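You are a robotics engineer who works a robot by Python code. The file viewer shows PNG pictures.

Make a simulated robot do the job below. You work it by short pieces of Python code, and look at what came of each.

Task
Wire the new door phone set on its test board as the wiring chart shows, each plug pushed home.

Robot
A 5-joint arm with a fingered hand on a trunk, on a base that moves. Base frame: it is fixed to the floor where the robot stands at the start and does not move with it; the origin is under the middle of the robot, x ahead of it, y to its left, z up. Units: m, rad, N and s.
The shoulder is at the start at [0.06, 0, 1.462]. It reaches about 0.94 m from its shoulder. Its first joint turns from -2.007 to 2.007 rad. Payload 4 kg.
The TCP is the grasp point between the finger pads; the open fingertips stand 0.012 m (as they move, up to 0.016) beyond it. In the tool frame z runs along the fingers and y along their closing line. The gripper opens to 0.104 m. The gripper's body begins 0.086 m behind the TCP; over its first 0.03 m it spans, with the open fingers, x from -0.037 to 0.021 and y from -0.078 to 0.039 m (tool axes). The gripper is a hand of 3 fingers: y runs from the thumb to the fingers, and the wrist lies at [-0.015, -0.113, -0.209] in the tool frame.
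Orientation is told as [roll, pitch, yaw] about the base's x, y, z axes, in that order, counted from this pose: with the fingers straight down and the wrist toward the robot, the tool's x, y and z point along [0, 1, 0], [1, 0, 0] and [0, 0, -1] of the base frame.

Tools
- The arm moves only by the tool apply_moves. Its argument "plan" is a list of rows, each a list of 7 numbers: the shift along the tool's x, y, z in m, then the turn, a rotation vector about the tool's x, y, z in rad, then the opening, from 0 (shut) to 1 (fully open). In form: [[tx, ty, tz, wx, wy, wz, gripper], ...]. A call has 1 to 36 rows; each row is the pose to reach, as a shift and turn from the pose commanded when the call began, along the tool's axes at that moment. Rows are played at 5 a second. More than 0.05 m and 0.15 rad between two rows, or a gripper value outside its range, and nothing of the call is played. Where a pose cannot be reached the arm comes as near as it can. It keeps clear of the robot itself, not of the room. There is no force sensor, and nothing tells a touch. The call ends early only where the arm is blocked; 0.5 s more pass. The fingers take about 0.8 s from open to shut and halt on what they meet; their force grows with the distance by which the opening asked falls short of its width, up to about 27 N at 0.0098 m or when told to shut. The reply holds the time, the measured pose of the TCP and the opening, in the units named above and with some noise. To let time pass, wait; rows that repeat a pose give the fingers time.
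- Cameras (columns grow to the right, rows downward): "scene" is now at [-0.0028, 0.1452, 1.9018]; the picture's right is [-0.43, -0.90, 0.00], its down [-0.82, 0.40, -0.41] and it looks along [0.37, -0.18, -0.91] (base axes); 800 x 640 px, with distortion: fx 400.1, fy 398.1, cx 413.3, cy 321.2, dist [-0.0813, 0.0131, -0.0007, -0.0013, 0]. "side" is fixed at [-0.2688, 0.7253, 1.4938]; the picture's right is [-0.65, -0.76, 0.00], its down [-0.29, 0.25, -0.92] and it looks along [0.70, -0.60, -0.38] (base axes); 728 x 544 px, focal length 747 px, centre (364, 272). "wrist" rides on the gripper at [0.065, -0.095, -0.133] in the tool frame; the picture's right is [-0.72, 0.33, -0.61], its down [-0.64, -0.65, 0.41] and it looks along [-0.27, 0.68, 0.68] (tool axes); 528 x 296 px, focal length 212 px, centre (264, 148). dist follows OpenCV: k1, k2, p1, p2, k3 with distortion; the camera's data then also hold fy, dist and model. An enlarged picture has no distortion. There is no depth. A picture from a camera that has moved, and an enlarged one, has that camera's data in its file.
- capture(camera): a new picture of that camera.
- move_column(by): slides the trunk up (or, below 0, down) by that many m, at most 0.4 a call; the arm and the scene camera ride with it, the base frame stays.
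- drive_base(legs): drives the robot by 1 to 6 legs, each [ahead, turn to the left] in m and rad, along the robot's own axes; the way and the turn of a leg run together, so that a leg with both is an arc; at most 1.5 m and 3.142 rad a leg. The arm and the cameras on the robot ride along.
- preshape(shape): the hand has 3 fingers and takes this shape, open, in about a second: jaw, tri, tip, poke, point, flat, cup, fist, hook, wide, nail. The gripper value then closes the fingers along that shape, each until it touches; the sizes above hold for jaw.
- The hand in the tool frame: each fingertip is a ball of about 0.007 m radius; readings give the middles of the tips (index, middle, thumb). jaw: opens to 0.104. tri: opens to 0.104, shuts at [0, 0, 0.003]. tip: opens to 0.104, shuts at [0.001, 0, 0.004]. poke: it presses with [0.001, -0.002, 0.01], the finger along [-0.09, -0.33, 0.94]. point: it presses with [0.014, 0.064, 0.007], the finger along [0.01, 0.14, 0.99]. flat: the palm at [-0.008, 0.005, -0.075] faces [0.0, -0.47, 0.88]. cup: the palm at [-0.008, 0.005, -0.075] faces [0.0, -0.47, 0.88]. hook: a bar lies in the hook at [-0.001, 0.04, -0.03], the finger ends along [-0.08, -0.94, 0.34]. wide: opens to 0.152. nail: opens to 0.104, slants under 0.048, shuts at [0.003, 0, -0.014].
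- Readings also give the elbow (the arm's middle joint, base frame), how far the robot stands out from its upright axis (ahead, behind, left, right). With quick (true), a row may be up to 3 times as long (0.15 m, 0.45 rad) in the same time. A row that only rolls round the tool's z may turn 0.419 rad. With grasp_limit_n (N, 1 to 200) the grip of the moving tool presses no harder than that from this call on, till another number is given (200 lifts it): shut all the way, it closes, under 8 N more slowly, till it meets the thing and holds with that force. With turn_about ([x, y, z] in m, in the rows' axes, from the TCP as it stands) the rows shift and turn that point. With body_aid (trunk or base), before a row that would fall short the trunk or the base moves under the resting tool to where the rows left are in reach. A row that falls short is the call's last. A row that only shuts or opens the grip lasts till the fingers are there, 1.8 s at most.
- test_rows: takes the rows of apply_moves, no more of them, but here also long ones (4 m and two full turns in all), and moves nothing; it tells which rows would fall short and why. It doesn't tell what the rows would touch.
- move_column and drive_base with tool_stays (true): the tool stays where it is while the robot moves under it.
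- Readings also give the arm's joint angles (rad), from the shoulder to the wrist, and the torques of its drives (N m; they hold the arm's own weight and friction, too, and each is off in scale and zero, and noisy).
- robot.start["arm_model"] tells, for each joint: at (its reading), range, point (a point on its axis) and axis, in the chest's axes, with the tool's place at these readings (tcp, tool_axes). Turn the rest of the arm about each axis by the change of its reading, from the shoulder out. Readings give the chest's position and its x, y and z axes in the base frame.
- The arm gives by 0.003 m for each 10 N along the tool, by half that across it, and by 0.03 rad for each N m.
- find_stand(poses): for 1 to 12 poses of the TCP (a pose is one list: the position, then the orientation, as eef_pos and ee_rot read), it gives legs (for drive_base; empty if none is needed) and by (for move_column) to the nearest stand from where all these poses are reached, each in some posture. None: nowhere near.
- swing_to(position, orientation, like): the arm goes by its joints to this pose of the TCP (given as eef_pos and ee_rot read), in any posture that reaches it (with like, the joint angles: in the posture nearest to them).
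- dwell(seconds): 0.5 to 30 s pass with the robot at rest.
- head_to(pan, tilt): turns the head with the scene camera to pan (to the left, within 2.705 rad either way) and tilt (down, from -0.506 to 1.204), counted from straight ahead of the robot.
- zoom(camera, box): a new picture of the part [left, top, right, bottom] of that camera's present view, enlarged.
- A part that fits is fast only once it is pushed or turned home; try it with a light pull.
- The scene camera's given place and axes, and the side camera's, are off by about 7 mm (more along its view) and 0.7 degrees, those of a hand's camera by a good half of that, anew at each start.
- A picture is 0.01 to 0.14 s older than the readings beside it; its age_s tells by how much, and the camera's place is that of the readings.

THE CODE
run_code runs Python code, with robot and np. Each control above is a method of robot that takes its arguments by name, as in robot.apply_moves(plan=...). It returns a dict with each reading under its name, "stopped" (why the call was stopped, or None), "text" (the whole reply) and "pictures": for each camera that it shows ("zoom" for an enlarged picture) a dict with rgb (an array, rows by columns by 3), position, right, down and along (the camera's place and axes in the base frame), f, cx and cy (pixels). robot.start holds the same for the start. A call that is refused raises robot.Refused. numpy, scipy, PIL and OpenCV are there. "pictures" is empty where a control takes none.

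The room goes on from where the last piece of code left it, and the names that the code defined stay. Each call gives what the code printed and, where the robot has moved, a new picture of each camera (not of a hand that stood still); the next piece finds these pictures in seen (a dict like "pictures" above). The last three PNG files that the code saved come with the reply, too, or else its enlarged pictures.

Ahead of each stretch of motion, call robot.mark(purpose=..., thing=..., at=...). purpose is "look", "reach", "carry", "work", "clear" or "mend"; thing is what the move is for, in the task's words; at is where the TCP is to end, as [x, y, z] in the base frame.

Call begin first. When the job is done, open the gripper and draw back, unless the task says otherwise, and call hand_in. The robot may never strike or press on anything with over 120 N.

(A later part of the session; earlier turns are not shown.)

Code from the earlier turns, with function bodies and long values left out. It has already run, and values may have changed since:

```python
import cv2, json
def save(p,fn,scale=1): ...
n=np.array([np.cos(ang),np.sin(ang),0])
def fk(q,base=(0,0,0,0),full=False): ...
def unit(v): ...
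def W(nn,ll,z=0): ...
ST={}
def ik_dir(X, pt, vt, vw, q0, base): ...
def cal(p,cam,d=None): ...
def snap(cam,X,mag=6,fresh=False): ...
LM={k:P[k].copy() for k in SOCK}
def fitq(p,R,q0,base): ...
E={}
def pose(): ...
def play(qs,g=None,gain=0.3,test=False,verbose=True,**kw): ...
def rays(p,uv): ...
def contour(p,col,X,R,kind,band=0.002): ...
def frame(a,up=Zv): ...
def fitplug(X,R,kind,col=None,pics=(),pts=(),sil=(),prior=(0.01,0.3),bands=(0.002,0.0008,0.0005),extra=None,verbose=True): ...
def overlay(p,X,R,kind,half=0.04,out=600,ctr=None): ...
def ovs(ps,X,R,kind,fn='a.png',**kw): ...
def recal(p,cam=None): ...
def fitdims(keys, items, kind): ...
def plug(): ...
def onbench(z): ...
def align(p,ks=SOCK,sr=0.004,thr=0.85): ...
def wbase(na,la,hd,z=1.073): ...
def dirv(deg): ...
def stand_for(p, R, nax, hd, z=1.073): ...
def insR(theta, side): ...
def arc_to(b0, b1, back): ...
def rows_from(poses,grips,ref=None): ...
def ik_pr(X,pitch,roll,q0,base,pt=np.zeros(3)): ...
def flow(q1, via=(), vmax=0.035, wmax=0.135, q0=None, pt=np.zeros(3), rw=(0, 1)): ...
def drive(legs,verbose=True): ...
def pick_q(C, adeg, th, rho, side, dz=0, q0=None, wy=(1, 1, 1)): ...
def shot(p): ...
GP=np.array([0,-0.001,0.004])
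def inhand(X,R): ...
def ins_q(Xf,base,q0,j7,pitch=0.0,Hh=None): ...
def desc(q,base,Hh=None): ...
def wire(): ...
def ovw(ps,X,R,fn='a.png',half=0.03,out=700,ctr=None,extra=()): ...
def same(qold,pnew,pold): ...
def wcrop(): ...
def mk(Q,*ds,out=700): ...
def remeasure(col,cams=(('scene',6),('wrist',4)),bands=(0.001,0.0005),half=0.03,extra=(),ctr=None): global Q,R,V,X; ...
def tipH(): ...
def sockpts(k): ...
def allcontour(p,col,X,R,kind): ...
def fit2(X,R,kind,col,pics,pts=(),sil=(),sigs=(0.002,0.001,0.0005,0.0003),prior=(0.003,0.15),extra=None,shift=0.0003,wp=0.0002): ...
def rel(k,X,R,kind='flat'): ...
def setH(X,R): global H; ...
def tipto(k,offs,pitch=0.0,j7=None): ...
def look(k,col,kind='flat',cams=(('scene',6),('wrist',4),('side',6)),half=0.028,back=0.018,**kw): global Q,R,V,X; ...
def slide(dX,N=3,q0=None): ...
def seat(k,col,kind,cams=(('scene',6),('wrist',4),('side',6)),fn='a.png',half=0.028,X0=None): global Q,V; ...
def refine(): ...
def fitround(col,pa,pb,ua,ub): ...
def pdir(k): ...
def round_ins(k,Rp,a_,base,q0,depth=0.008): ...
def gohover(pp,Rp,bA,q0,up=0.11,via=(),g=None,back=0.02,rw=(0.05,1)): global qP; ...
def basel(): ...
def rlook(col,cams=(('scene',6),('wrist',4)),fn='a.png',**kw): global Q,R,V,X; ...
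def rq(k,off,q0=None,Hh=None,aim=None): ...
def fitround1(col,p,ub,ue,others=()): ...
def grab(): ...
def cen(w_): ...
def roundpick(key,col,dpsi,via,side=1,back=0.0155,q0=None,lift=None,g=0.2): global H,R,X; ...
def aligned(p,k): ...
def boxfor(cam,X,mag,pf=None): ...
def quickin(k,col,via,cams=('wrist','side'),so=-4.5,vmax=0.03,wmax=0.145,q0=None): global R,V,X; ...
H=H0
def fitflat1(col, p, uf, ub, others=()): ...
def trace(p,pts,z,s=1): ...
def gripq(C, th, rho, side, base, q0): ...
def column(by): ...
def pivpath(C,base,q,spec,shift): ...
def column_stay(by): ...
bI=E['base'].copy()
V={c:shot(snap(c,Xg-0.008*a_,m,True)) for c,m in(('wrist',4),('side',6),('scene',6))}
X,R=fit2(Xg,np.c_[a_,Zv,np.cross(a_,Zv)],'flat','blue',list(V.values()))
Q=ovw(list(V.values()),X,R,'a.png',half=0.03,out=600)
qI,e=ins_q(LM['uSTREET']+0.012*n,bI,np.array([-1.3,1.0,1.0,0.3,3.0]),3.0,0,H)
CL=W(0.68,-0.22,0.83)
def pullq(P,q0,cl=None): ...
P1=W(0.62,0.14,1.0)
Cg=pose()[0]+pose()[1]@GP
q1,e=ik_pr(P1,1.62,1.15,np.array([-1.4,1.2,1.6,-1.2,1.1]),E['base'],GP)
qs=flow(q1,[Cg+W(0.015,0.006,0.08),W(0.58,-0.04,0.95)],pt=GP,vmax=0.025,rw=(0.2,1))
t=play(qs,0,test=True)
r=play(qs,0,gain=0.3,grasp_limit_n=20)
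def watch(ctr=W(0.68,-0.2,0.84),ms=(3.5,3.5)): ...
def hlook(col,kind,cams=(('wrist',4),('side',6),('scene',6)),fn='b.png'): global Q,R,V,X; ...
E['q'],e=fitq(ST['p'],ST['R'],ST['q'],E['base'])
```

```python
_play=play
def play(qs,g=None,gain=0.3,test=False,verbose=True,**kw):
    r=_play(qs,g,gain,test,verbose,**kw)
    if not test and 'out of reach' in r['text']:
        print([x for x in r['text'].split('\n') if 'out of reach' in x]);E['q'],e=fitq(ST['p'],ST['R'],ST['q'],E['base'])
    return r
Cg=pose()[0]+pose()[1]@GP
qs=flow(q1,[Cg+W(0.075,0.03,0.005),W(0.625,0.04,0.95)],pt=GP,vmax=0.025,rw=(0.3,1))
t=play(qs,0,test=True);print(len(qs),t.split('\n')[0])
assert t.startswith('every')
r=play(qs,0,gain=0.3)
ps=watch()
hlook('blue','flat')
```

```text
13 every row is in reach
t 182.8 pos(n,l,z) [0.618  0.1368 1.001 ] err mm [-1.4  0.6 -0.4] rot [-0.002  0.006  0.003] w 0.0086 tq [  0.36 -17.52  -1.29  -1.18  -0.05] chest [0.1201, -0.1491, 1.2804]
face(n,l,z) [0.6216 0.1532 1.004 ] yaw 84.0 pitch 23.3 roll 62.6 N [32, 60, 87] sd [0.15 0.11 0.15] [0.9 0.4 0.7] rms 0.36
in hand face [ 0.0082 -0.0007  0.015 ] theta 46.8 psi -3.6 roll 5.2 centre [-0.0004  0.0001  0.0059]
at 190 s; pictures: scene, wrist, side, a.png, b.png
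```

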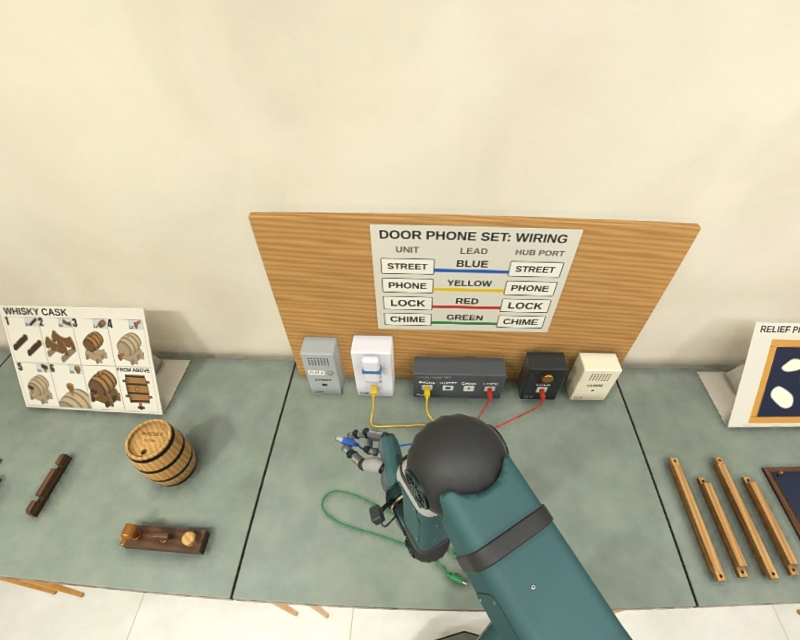

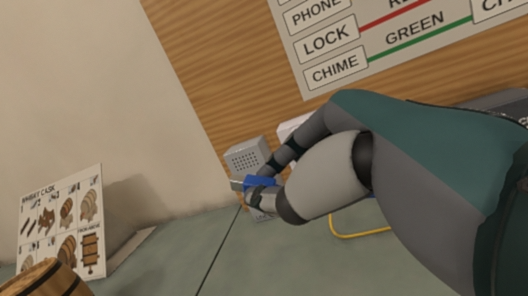

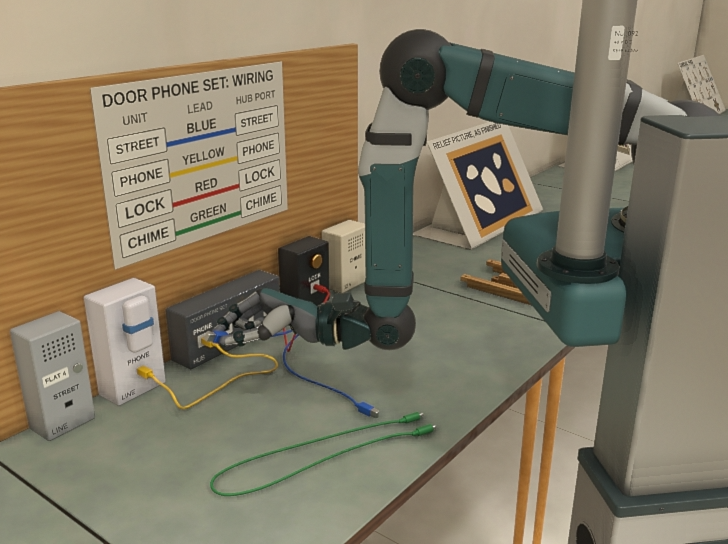

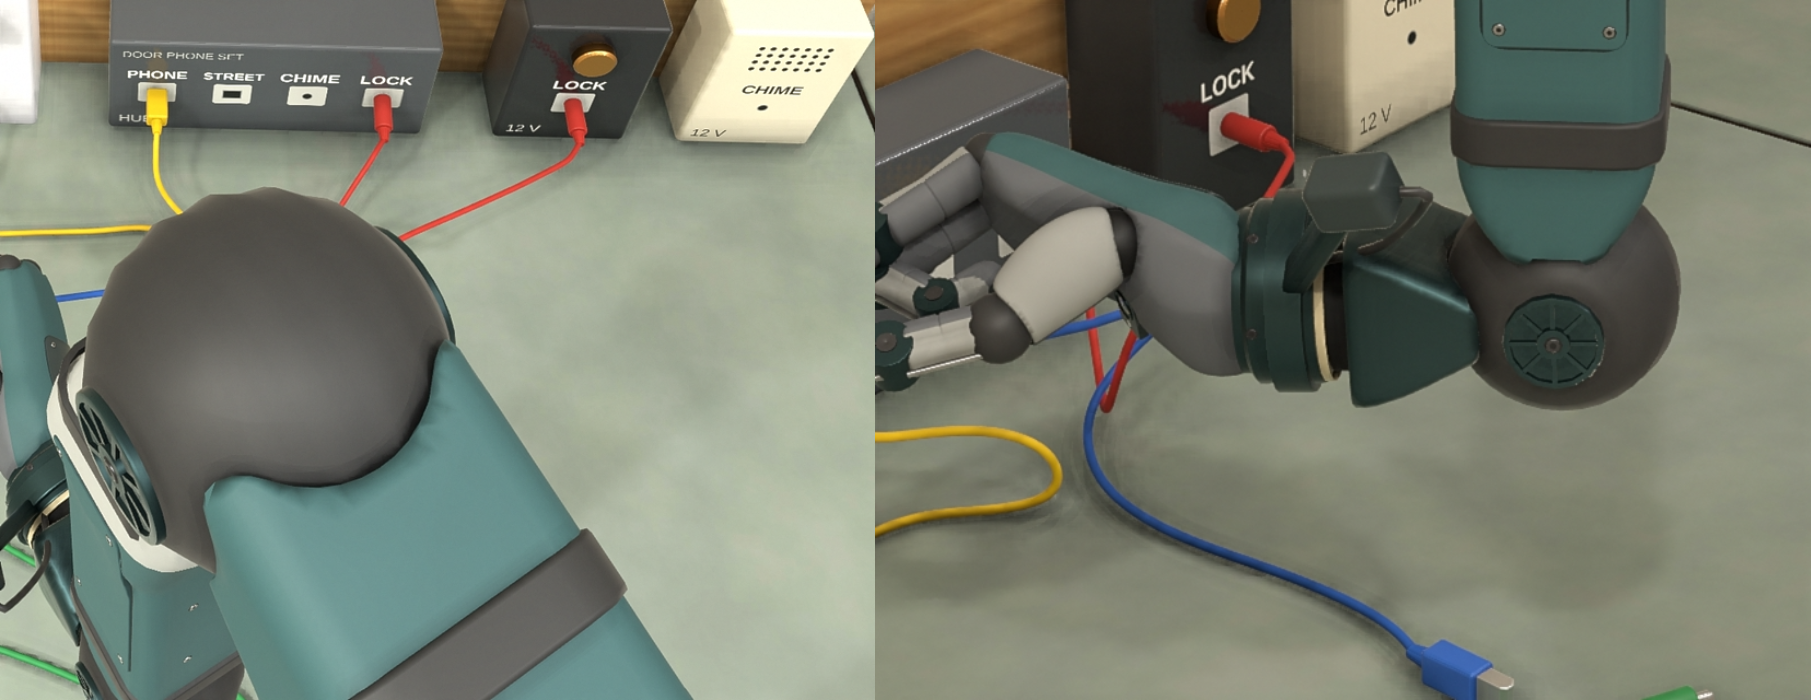

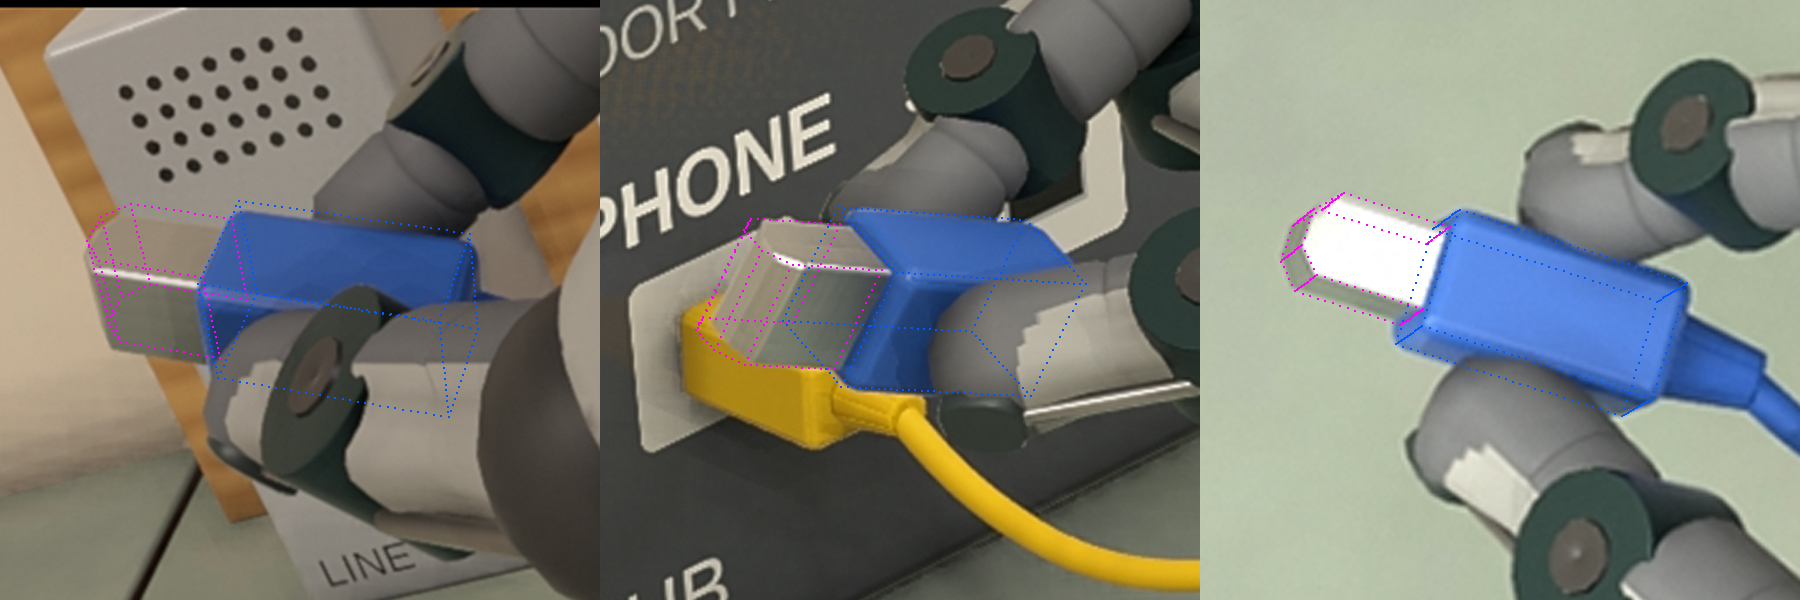

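```python
setH(X,R)
CL=W(0.72,-0.12,0.87)
P2=W(0.62,0.16,1.13)
q2,e=pullq(P2,E['q']);print(e,desc(q2,E['base']))
if q2[3]<-1.9:
    q2,e=ik_pr(P2,1.35,1.45,E['q'],E['base'],GP);print(e,desc(q2,E['base']))
qs=flow(q2,pt=GP,vmax=0.018)
t=play(qs,0,test=True);print(len(qs),t.split('\n')[0])
assert t.startswith('every')
r=play(qs,0,gain=0.3)
z1=robot.zoom(camera='side',box=[200,265,400,415])['pictures']['zoom'];save(z1,'a.png',1.5)
```

```text
0.007618373496214644 {'yaw': 104.5, 'pitch': 39.1, 'roll': 29.4, 'reach': 0.49, 'q': array([-1.354,  1.233,  1.799, -2.007,  1.129])}
2.5685532148454536e-15 {'yaw': 88.7, 'pitch': 46.2, 'roll': 41.2, 'reach': 0.437, 'q': array([-1.354,  1.048,  2.003, -1.701,  1.45 ])}
10 every row is in reach
t 193.6 pos(n,l,z) [0.6196 0.1563 1.1278] err mm [ 0.   0.4 -2. ] rot [0.006 0.006 0.001] w 0.0081 tq [  0.56 -17.15  -2.24  -1.11  -0.07] chest [0.1202, -0.1491, 1.2804]
at 195 s; pictures: scene, wrist, side, a.png
```

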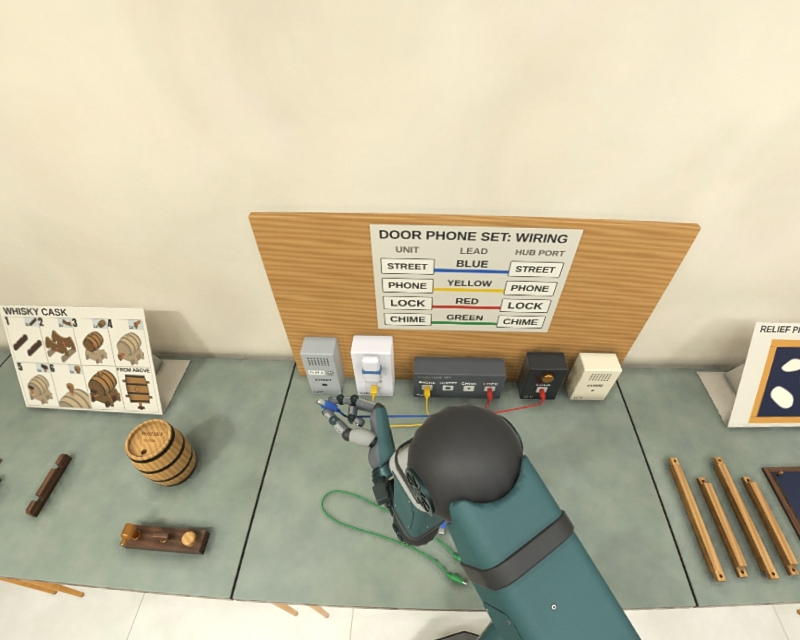

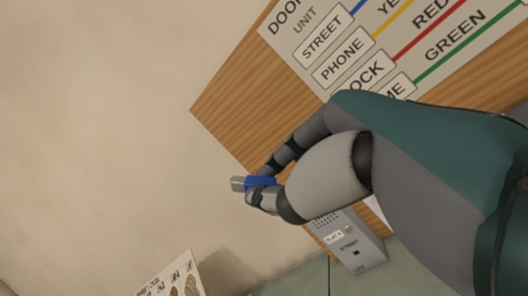

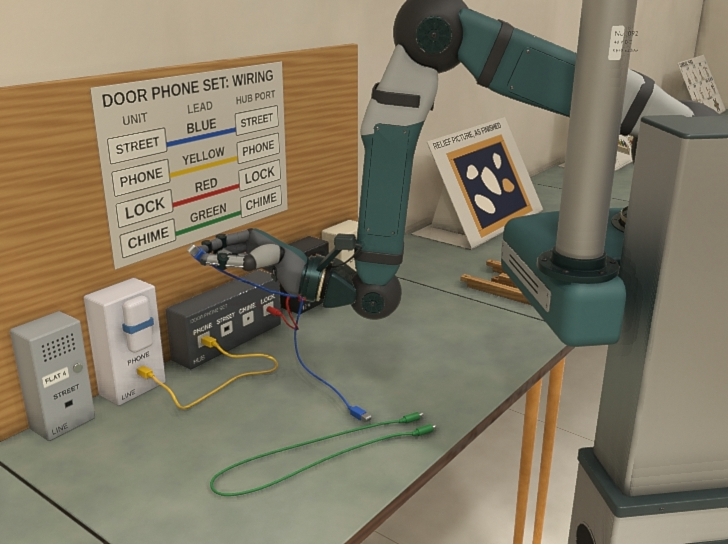

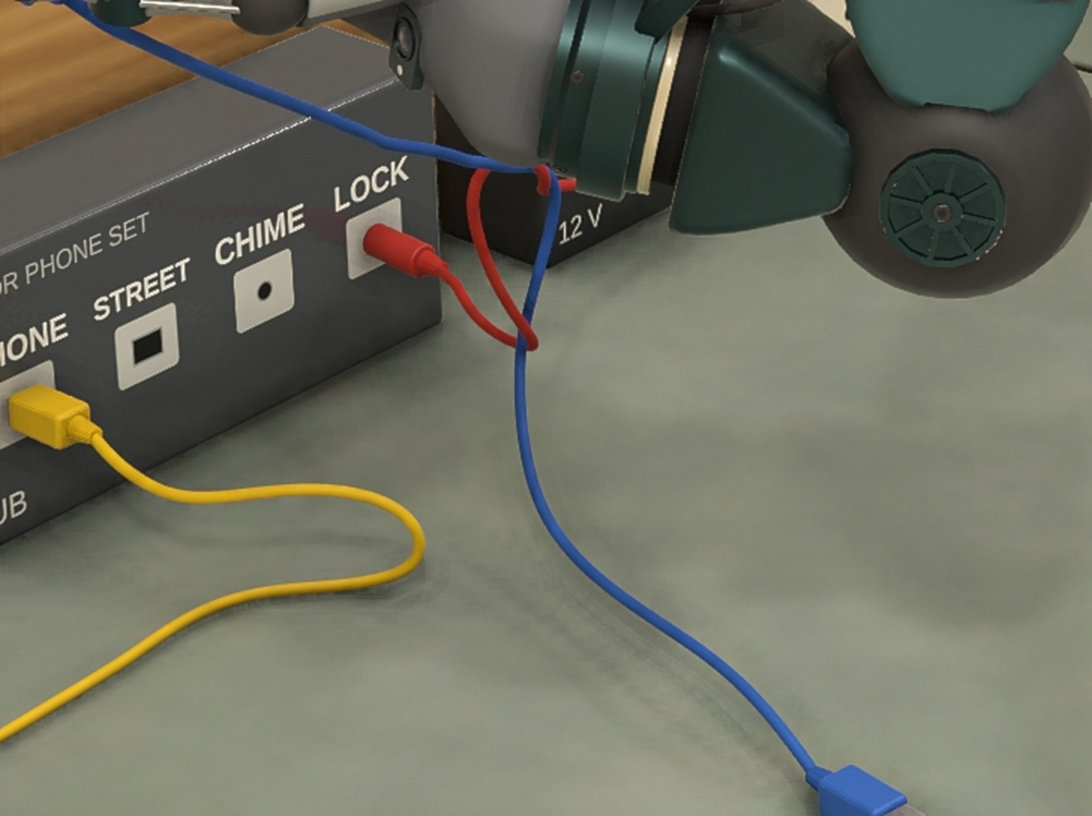

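```python
P3=W(0.605,0.25,1.21)
q3,e=ik_pr(P3,1.38,1.45,E['q'],E['base'],GP);print(e,desc(q3,E['base']))
qs=flow(q3,pt=GP,vmax=0.018)
r=play(qs,0,gain=0.3)
z1=robot.zoom(camera='side',box=[200,250,400,400])['pictures']['zoom'];save(z1,'a.png',1.5)
```

```text
4.89554941918038e-13 {'yaw': 94.6, 'pitch': 45.2, 'roll': 42.7, 'reach': 0.446, 'q': array([-1.481,  0.843,  1.97 , -1.433,  1.45 ])}
t 197.0 pos(n,l,z) [0.6052 0.2474 1.2095] err mm [ 0.1  1.5 -0.4] rot [-0.002  0.002  0.003] w 0.0073 tq [  0.58 -17.53  -4.07  -1.08  -0.09] chest [0.1201, -0.1492, 1.2804]
at 198 s; pictures: scene, wrist, side, a.png
```

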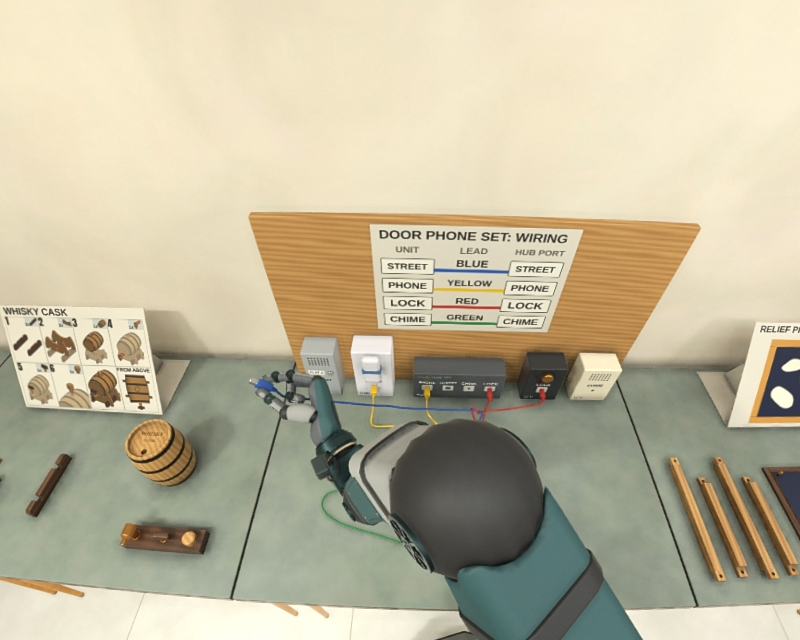

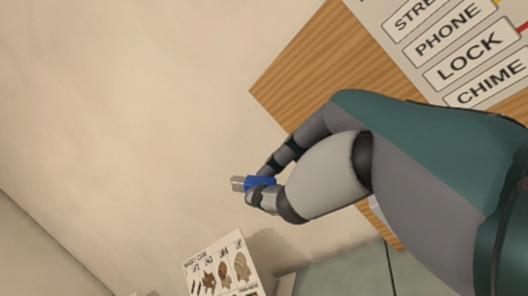

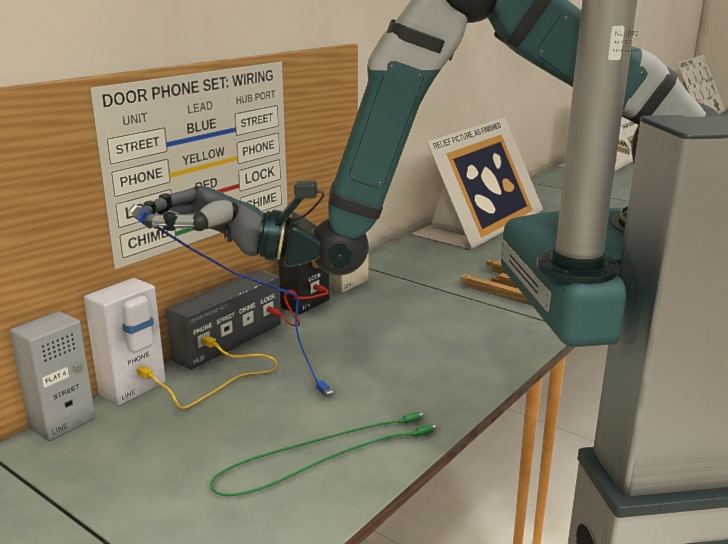

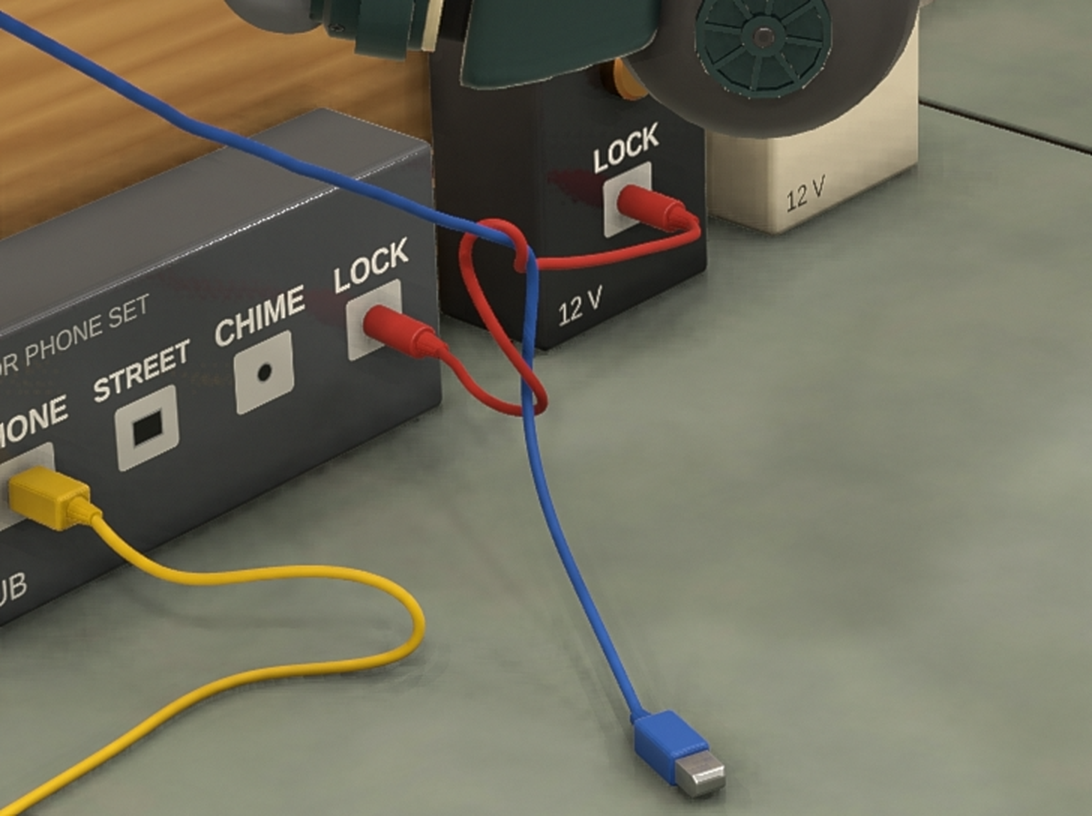

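```python
CL=W(0.73,-0.14,0.96)
P4=W(0.64,0.2,1.45)
q4,e=pullq(P4,E['q']);print(e,desc(q4,E['base']))
P5=W(0.66,0.06,1.72);q5,e=pullq(P5,q4,W(0.74,-0.16,0.98));print(e,desc(q5,E['base']))
qs=flow(q4,[W(0.61,0.26,1.32)],pt=GP,vmax=0.025)
t=play(qs,0,test=True);print(len(qs),t.split('\n')[0])
assert t.startswith('every')
r=play(qs,0,gain=0.3)
z1=robot.zoom(camera='side',box=[200,230,400,380])['pictures']['zoom'];save(z1,'a.png',1.5)
z2=cal(robot.zoom(camera='wrist',box=[200,145,332,219])['pictures']['zoom'],'wrist');save(z2,'b.png',1.5)
```

```text
6.6863157124869556e-09 {'yaw': 104.8, 'pitch': 52.6, 'roll': 29.3, 'reach': 0.447, 'q': array([-1.389,  0.435,  1.967, -1.289,  1.449])}
5.371850410976661e-09 {'yaw': 110.0, 'pitch': 71.8, 'roll': 13.2, 'reach': 0.499, 'q': array([-1.187,  0.051,  1.763, -0.829,  1.812])}
13 every row is in reach
t 205.5 pos(n,l,z) [0.6387 0.1947 1.4481] err mm [-1.1 -1.3 -1.1] rot [-0.003 -0.001  0.001] w 0.0072 tq [  0.47 -14.1   -5.71  -1.04  -0.05] chest [0.1202, -0.1491, 1.2804]
at 206 s; pictures: scene, wrist, side, a.png, b.png
```

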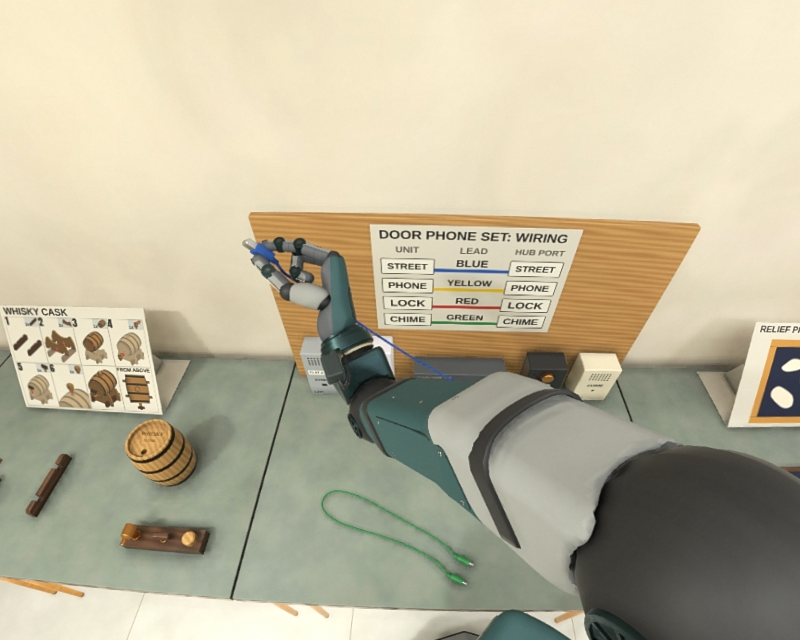

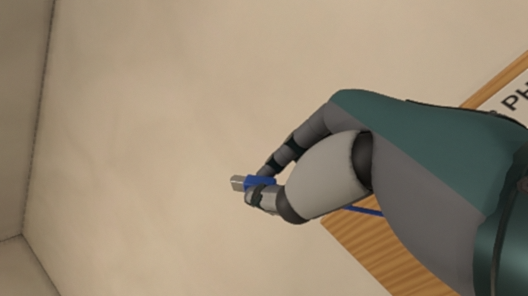

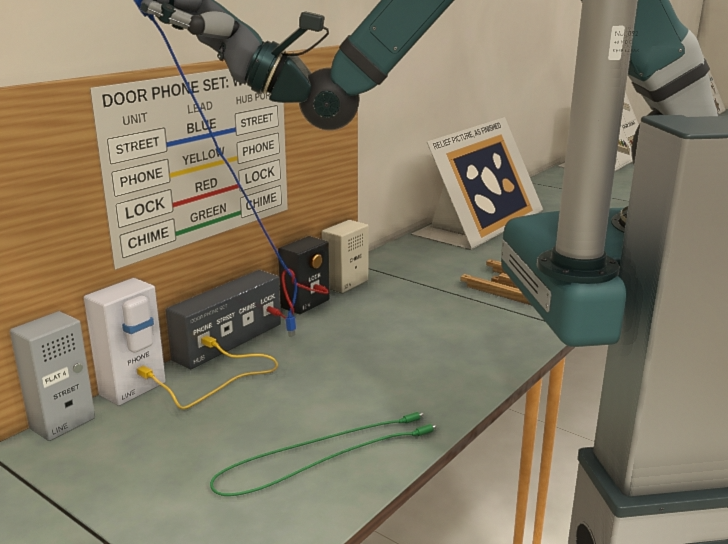

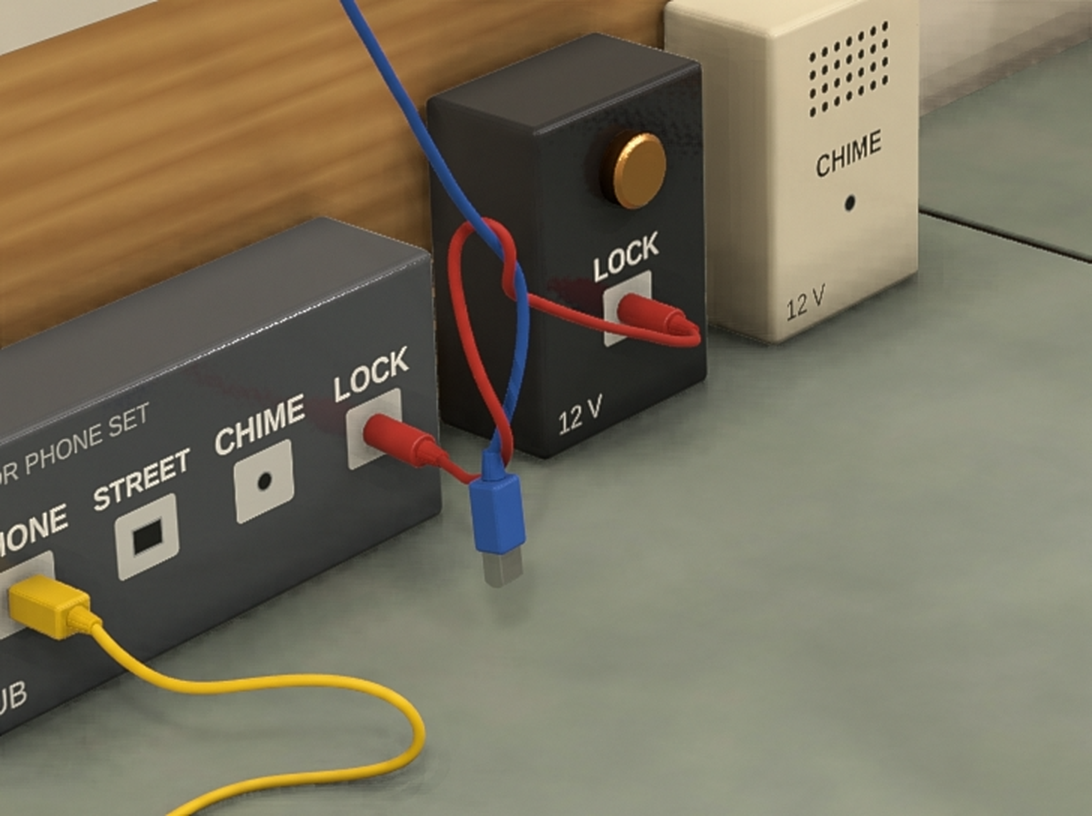

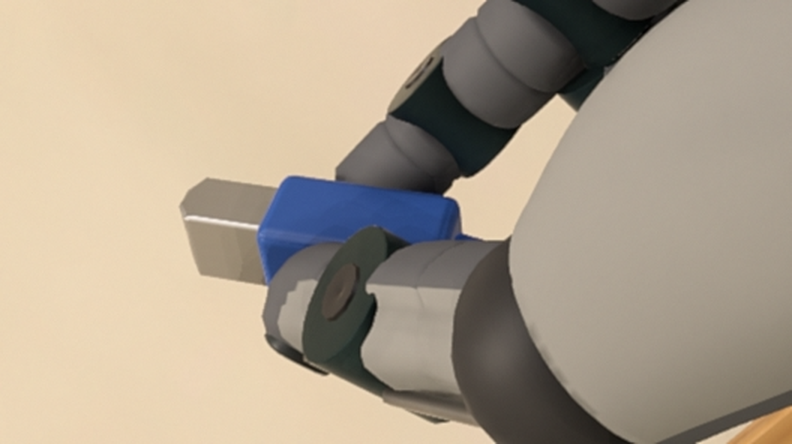

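```python
P45=W(0.655,0.13,1.59);q45,e=pullq(P45,E['q'],W(0.75,-0.17,0.96))
qs=flow(q45,pt=GP,vmax=0.025)
r=play(qs,0,gain=0.3)
z1=robot.zoom(camera='side',box=[200,200,400,350])['pictures']['zoom'];save(z1,'a.png',1.5)
```

```text
t 208.6 pos(n,l,z) [0.656  0.1269 1.5893] err mm [1.2 0.8 0.8] rot [ 0.002 -0.003 -0.001] w 0.0072 tq [  1.26 -12.52  -6.62  -0.93  -0.09] chest [0.12, -0.1492, 1.2804]
at 210 s; pictures: scene, wrist, side, a.png
```

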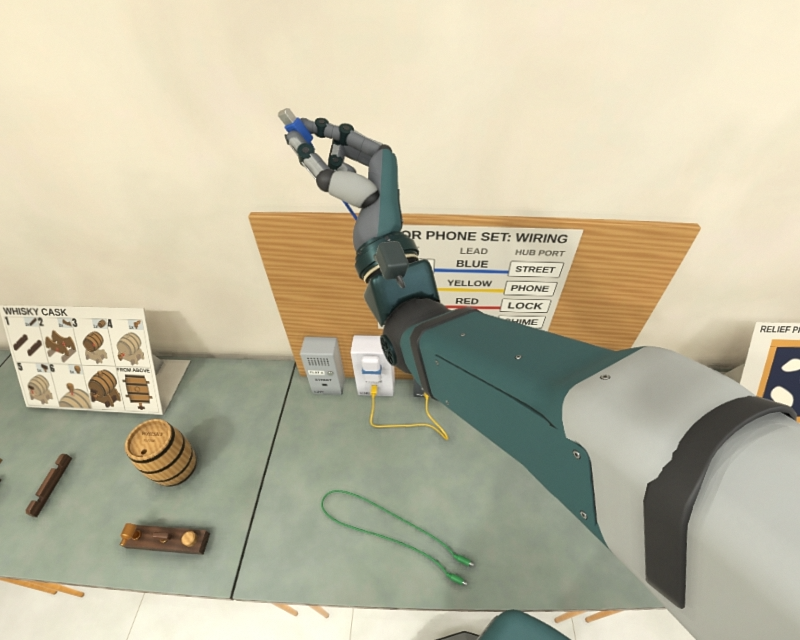

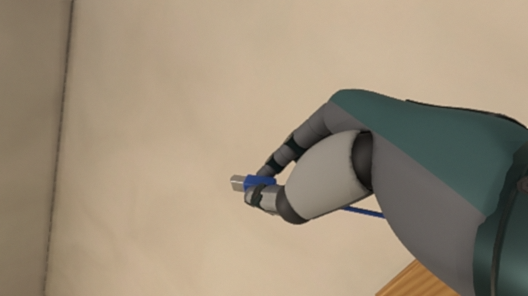

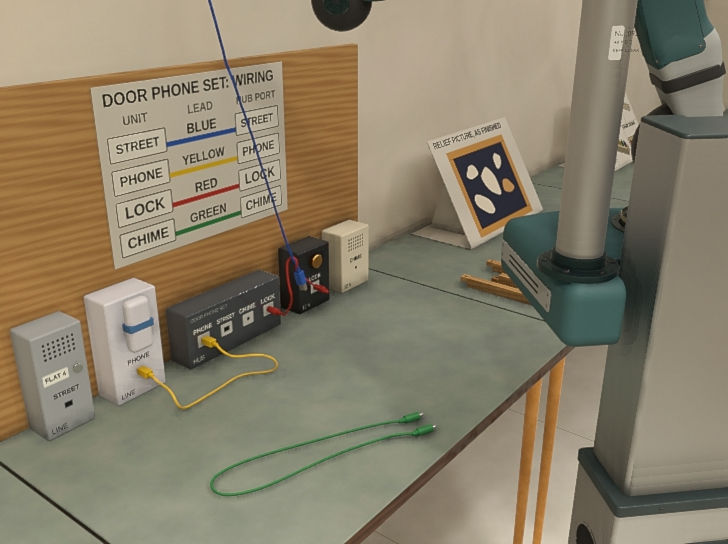

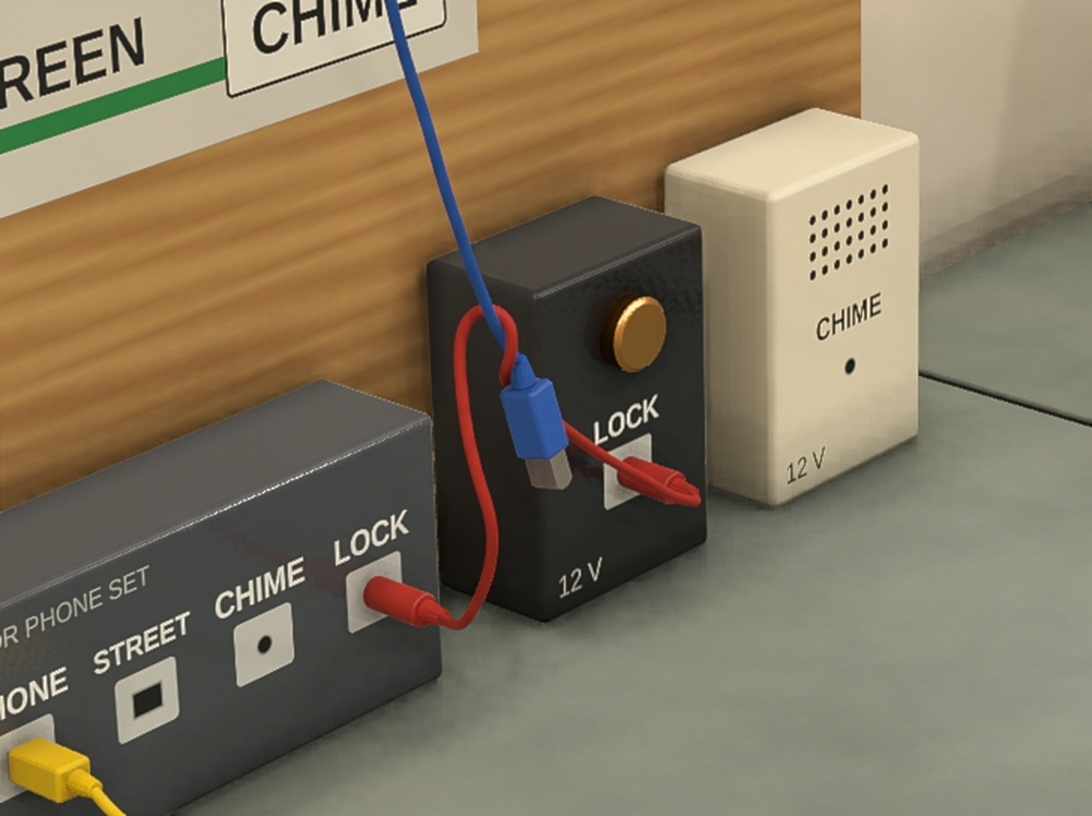

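```python
P5=W(0.66,0.075,1.685);q5,e=pullq(P5,E['q'],W(0.77,-0.18,0.97))
qs=flow(q5,pt=GP,vmax=0.02)
r=play(qs,0,gain=0.3)
z1=robot.zoom(camera='side',box=[100,150,400,375])['pictures']['zoom'];save(z1,'a.png',1.5)
```

```text
t 212.8 pos(n,l,z) [0.6615 0.0713 1.6804] err mm [ 1.8 -0.1 -2.7] rot [-0.004  0.007  0.   ] w 0.0072 tq [ -0.83 -14.55 -10.41  -1.84   0.05] chest [0.1218, -0.1486, 1.2799]
at 214 s; pictures: scene, wrist, side, a.png
```

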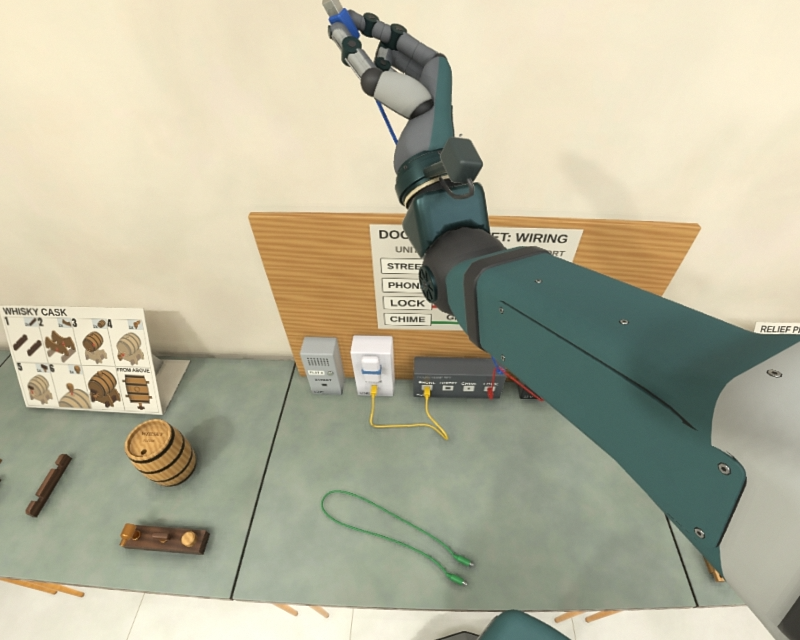

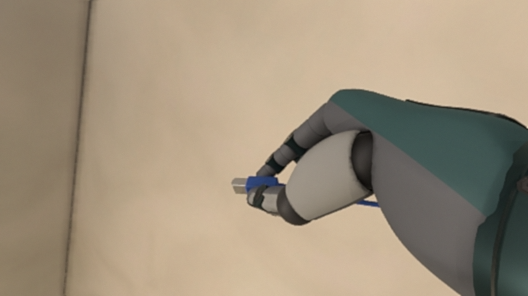

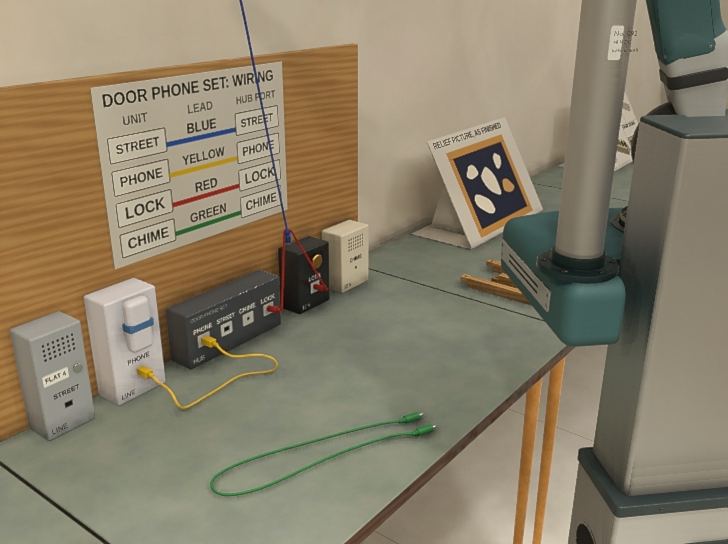

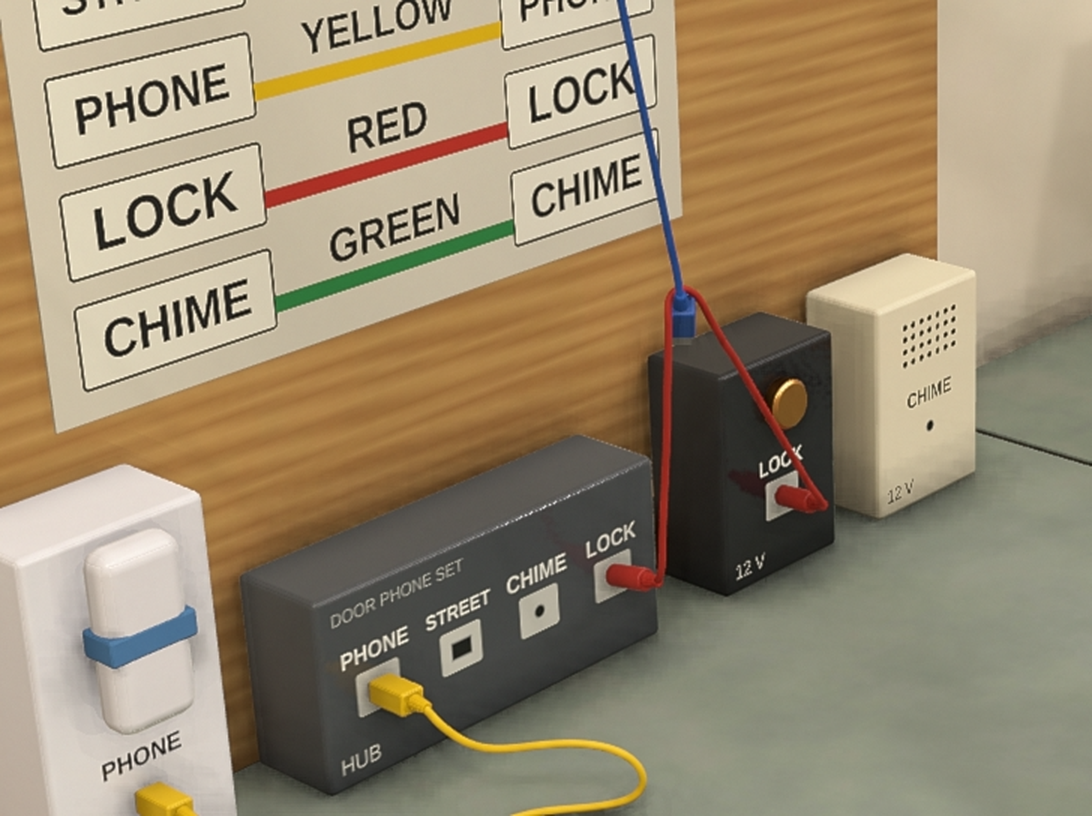

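```python
z1=robot.zoom(camera='side',box=[230,195,351,286])['pictures']['zoom']
robot.mark(purpose='mend',thing='slacken the blue lead caught in the red loop',at=[float(x) for x in pose()[0]+W(0.005,-0.011,-0.028)])
r=play(slide(W(0.005,-0.011,-0.028),3),0,gain=0.3)
z2=robot.zoom(camera='side',box=[230,195,351,286])['pictures']['zoom']
z3=robot.zoom(camera='scene',box=[440,315,573,422])['pictures']['zoom']
save(np.hstack([z1['rgb'],z2['rgb']]),'a.png',1.3);save(z3,'b.png')
```

```text
t 219.5 pos(n,l,z) [0.6647 0.0606 1.6538] err mm [-0.5  0.2 -0.5] rot [0.    0.001 0.   ] w 0.0069 tq [  0.69 -11.1   -7.1   -0.78  -0.06] chest [0.1204, -0.1488, 1.2802]
at 220 s; pictures: scene, wrist, side, a.png, b.png
```

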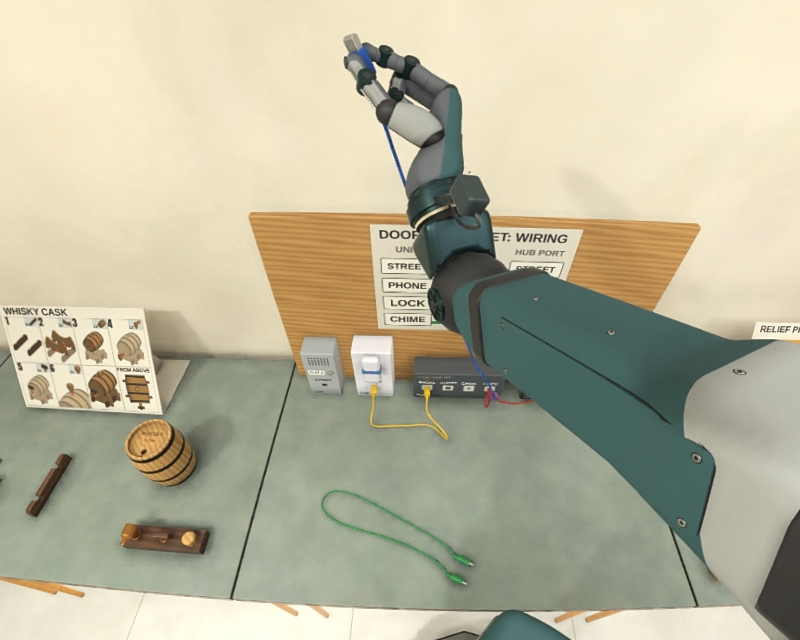

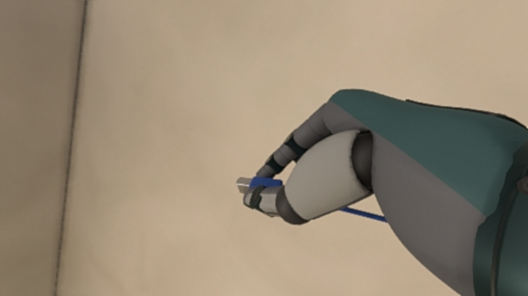

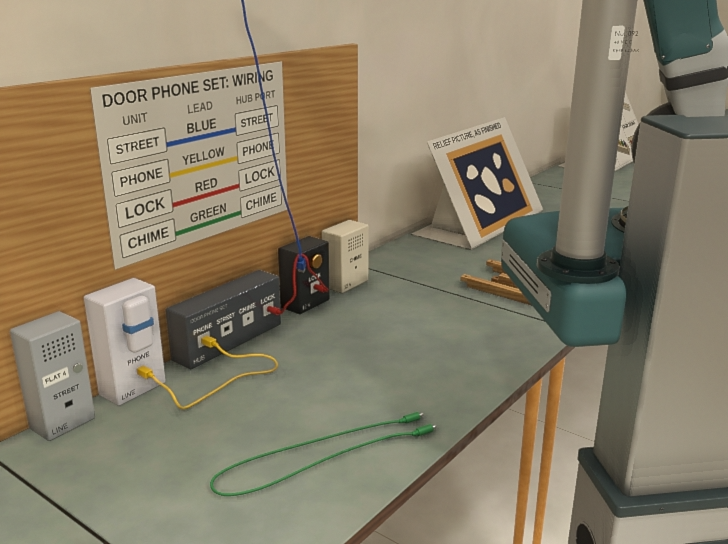

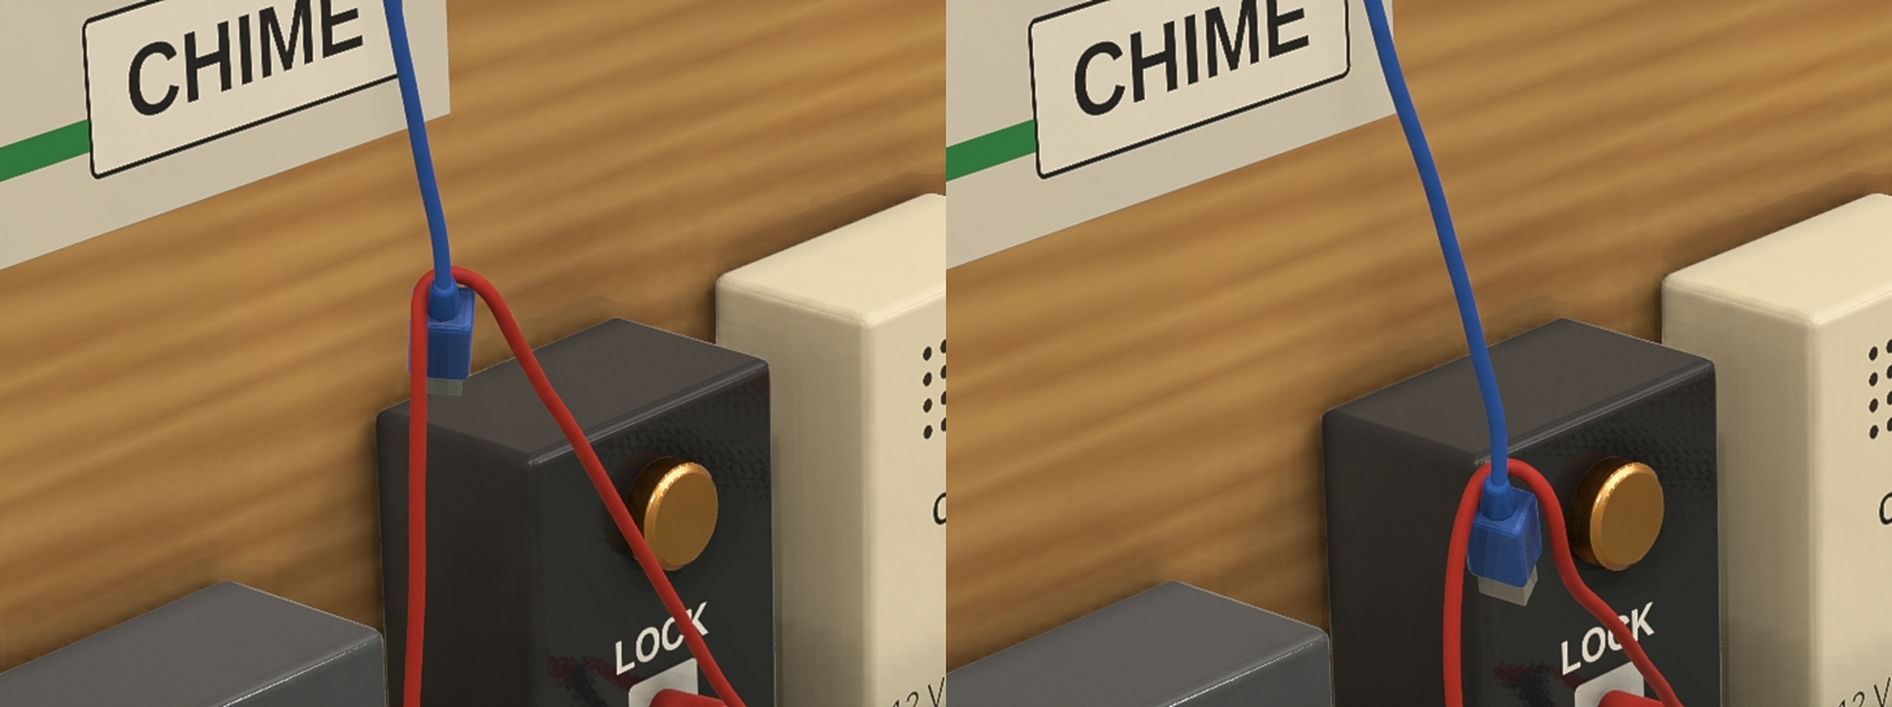

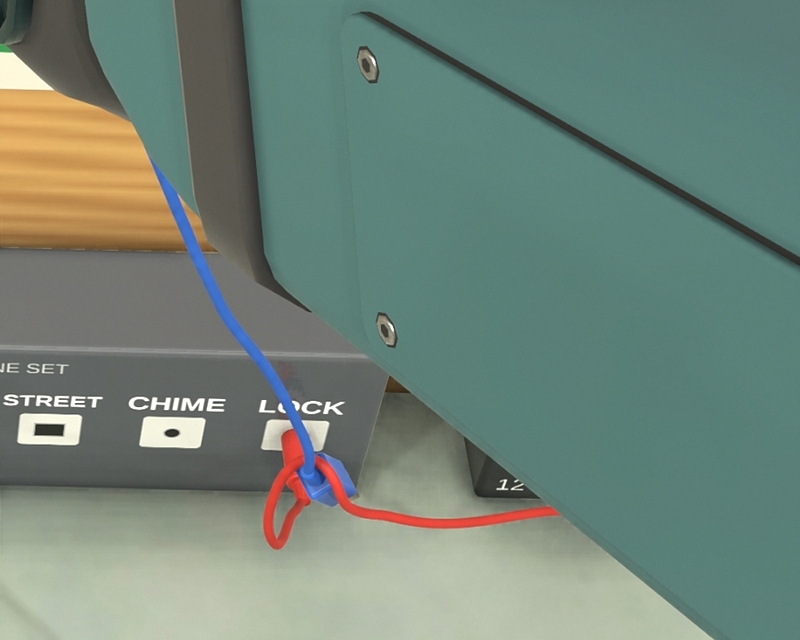

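```python
P6=W(0.61,-0.10,1.58)
q6,e=ik_dir(P6,GP,H['R'][:,0],unit(W(-0.2,0.3,1)),E['q'],E['base']);print(e,desc(q6,E['base']))
qs=flow(q6,pt=GP,vmax=0.022)
t=play(qs,0,test=True);print(len(qs),t.split('\n')[0])
assert t.startswith('every')
robot.mark(purpose='mend',thing='free the blue plug from the red loop',at=[float(x) for x in fk(q6,E['base'])[0]])
r=play(qs,0,gain=0.3)
z2=robot.zoom(camera='side',box=[250,230,432,366])['pictures']['zoom']
z3=cal(robot.zoom(camera='wrist',box=[200,145,332,219])['pictures']['zoom'],'wrist')
save(z2,'a.png',1.5);save(z3,'b.png',1.5)
```

```text
2.7983683353590453e-10 {'yaw': 123.7, 'pitch': 70.2, 'roll': 5.7, 'reach': 0.354, 'q': array([-0.93 ,  0.042,  2.294, -1.522,  1.817])}
11 every row is in reach
t 222.9 pos(n,l,z) [ 0.6093 -0.1028  1.578 ] err mm [0.2 0.5 0.3] rot [-0.    -0.004  0.   ] w 0.0071 tq [ 0.7  -8.82 -5.86 -0.82 -0.07] chest [0.1205, -0.1489, 1.2802]
at 225 s; pictures: scene, wrist, side, a.png, b.png
```

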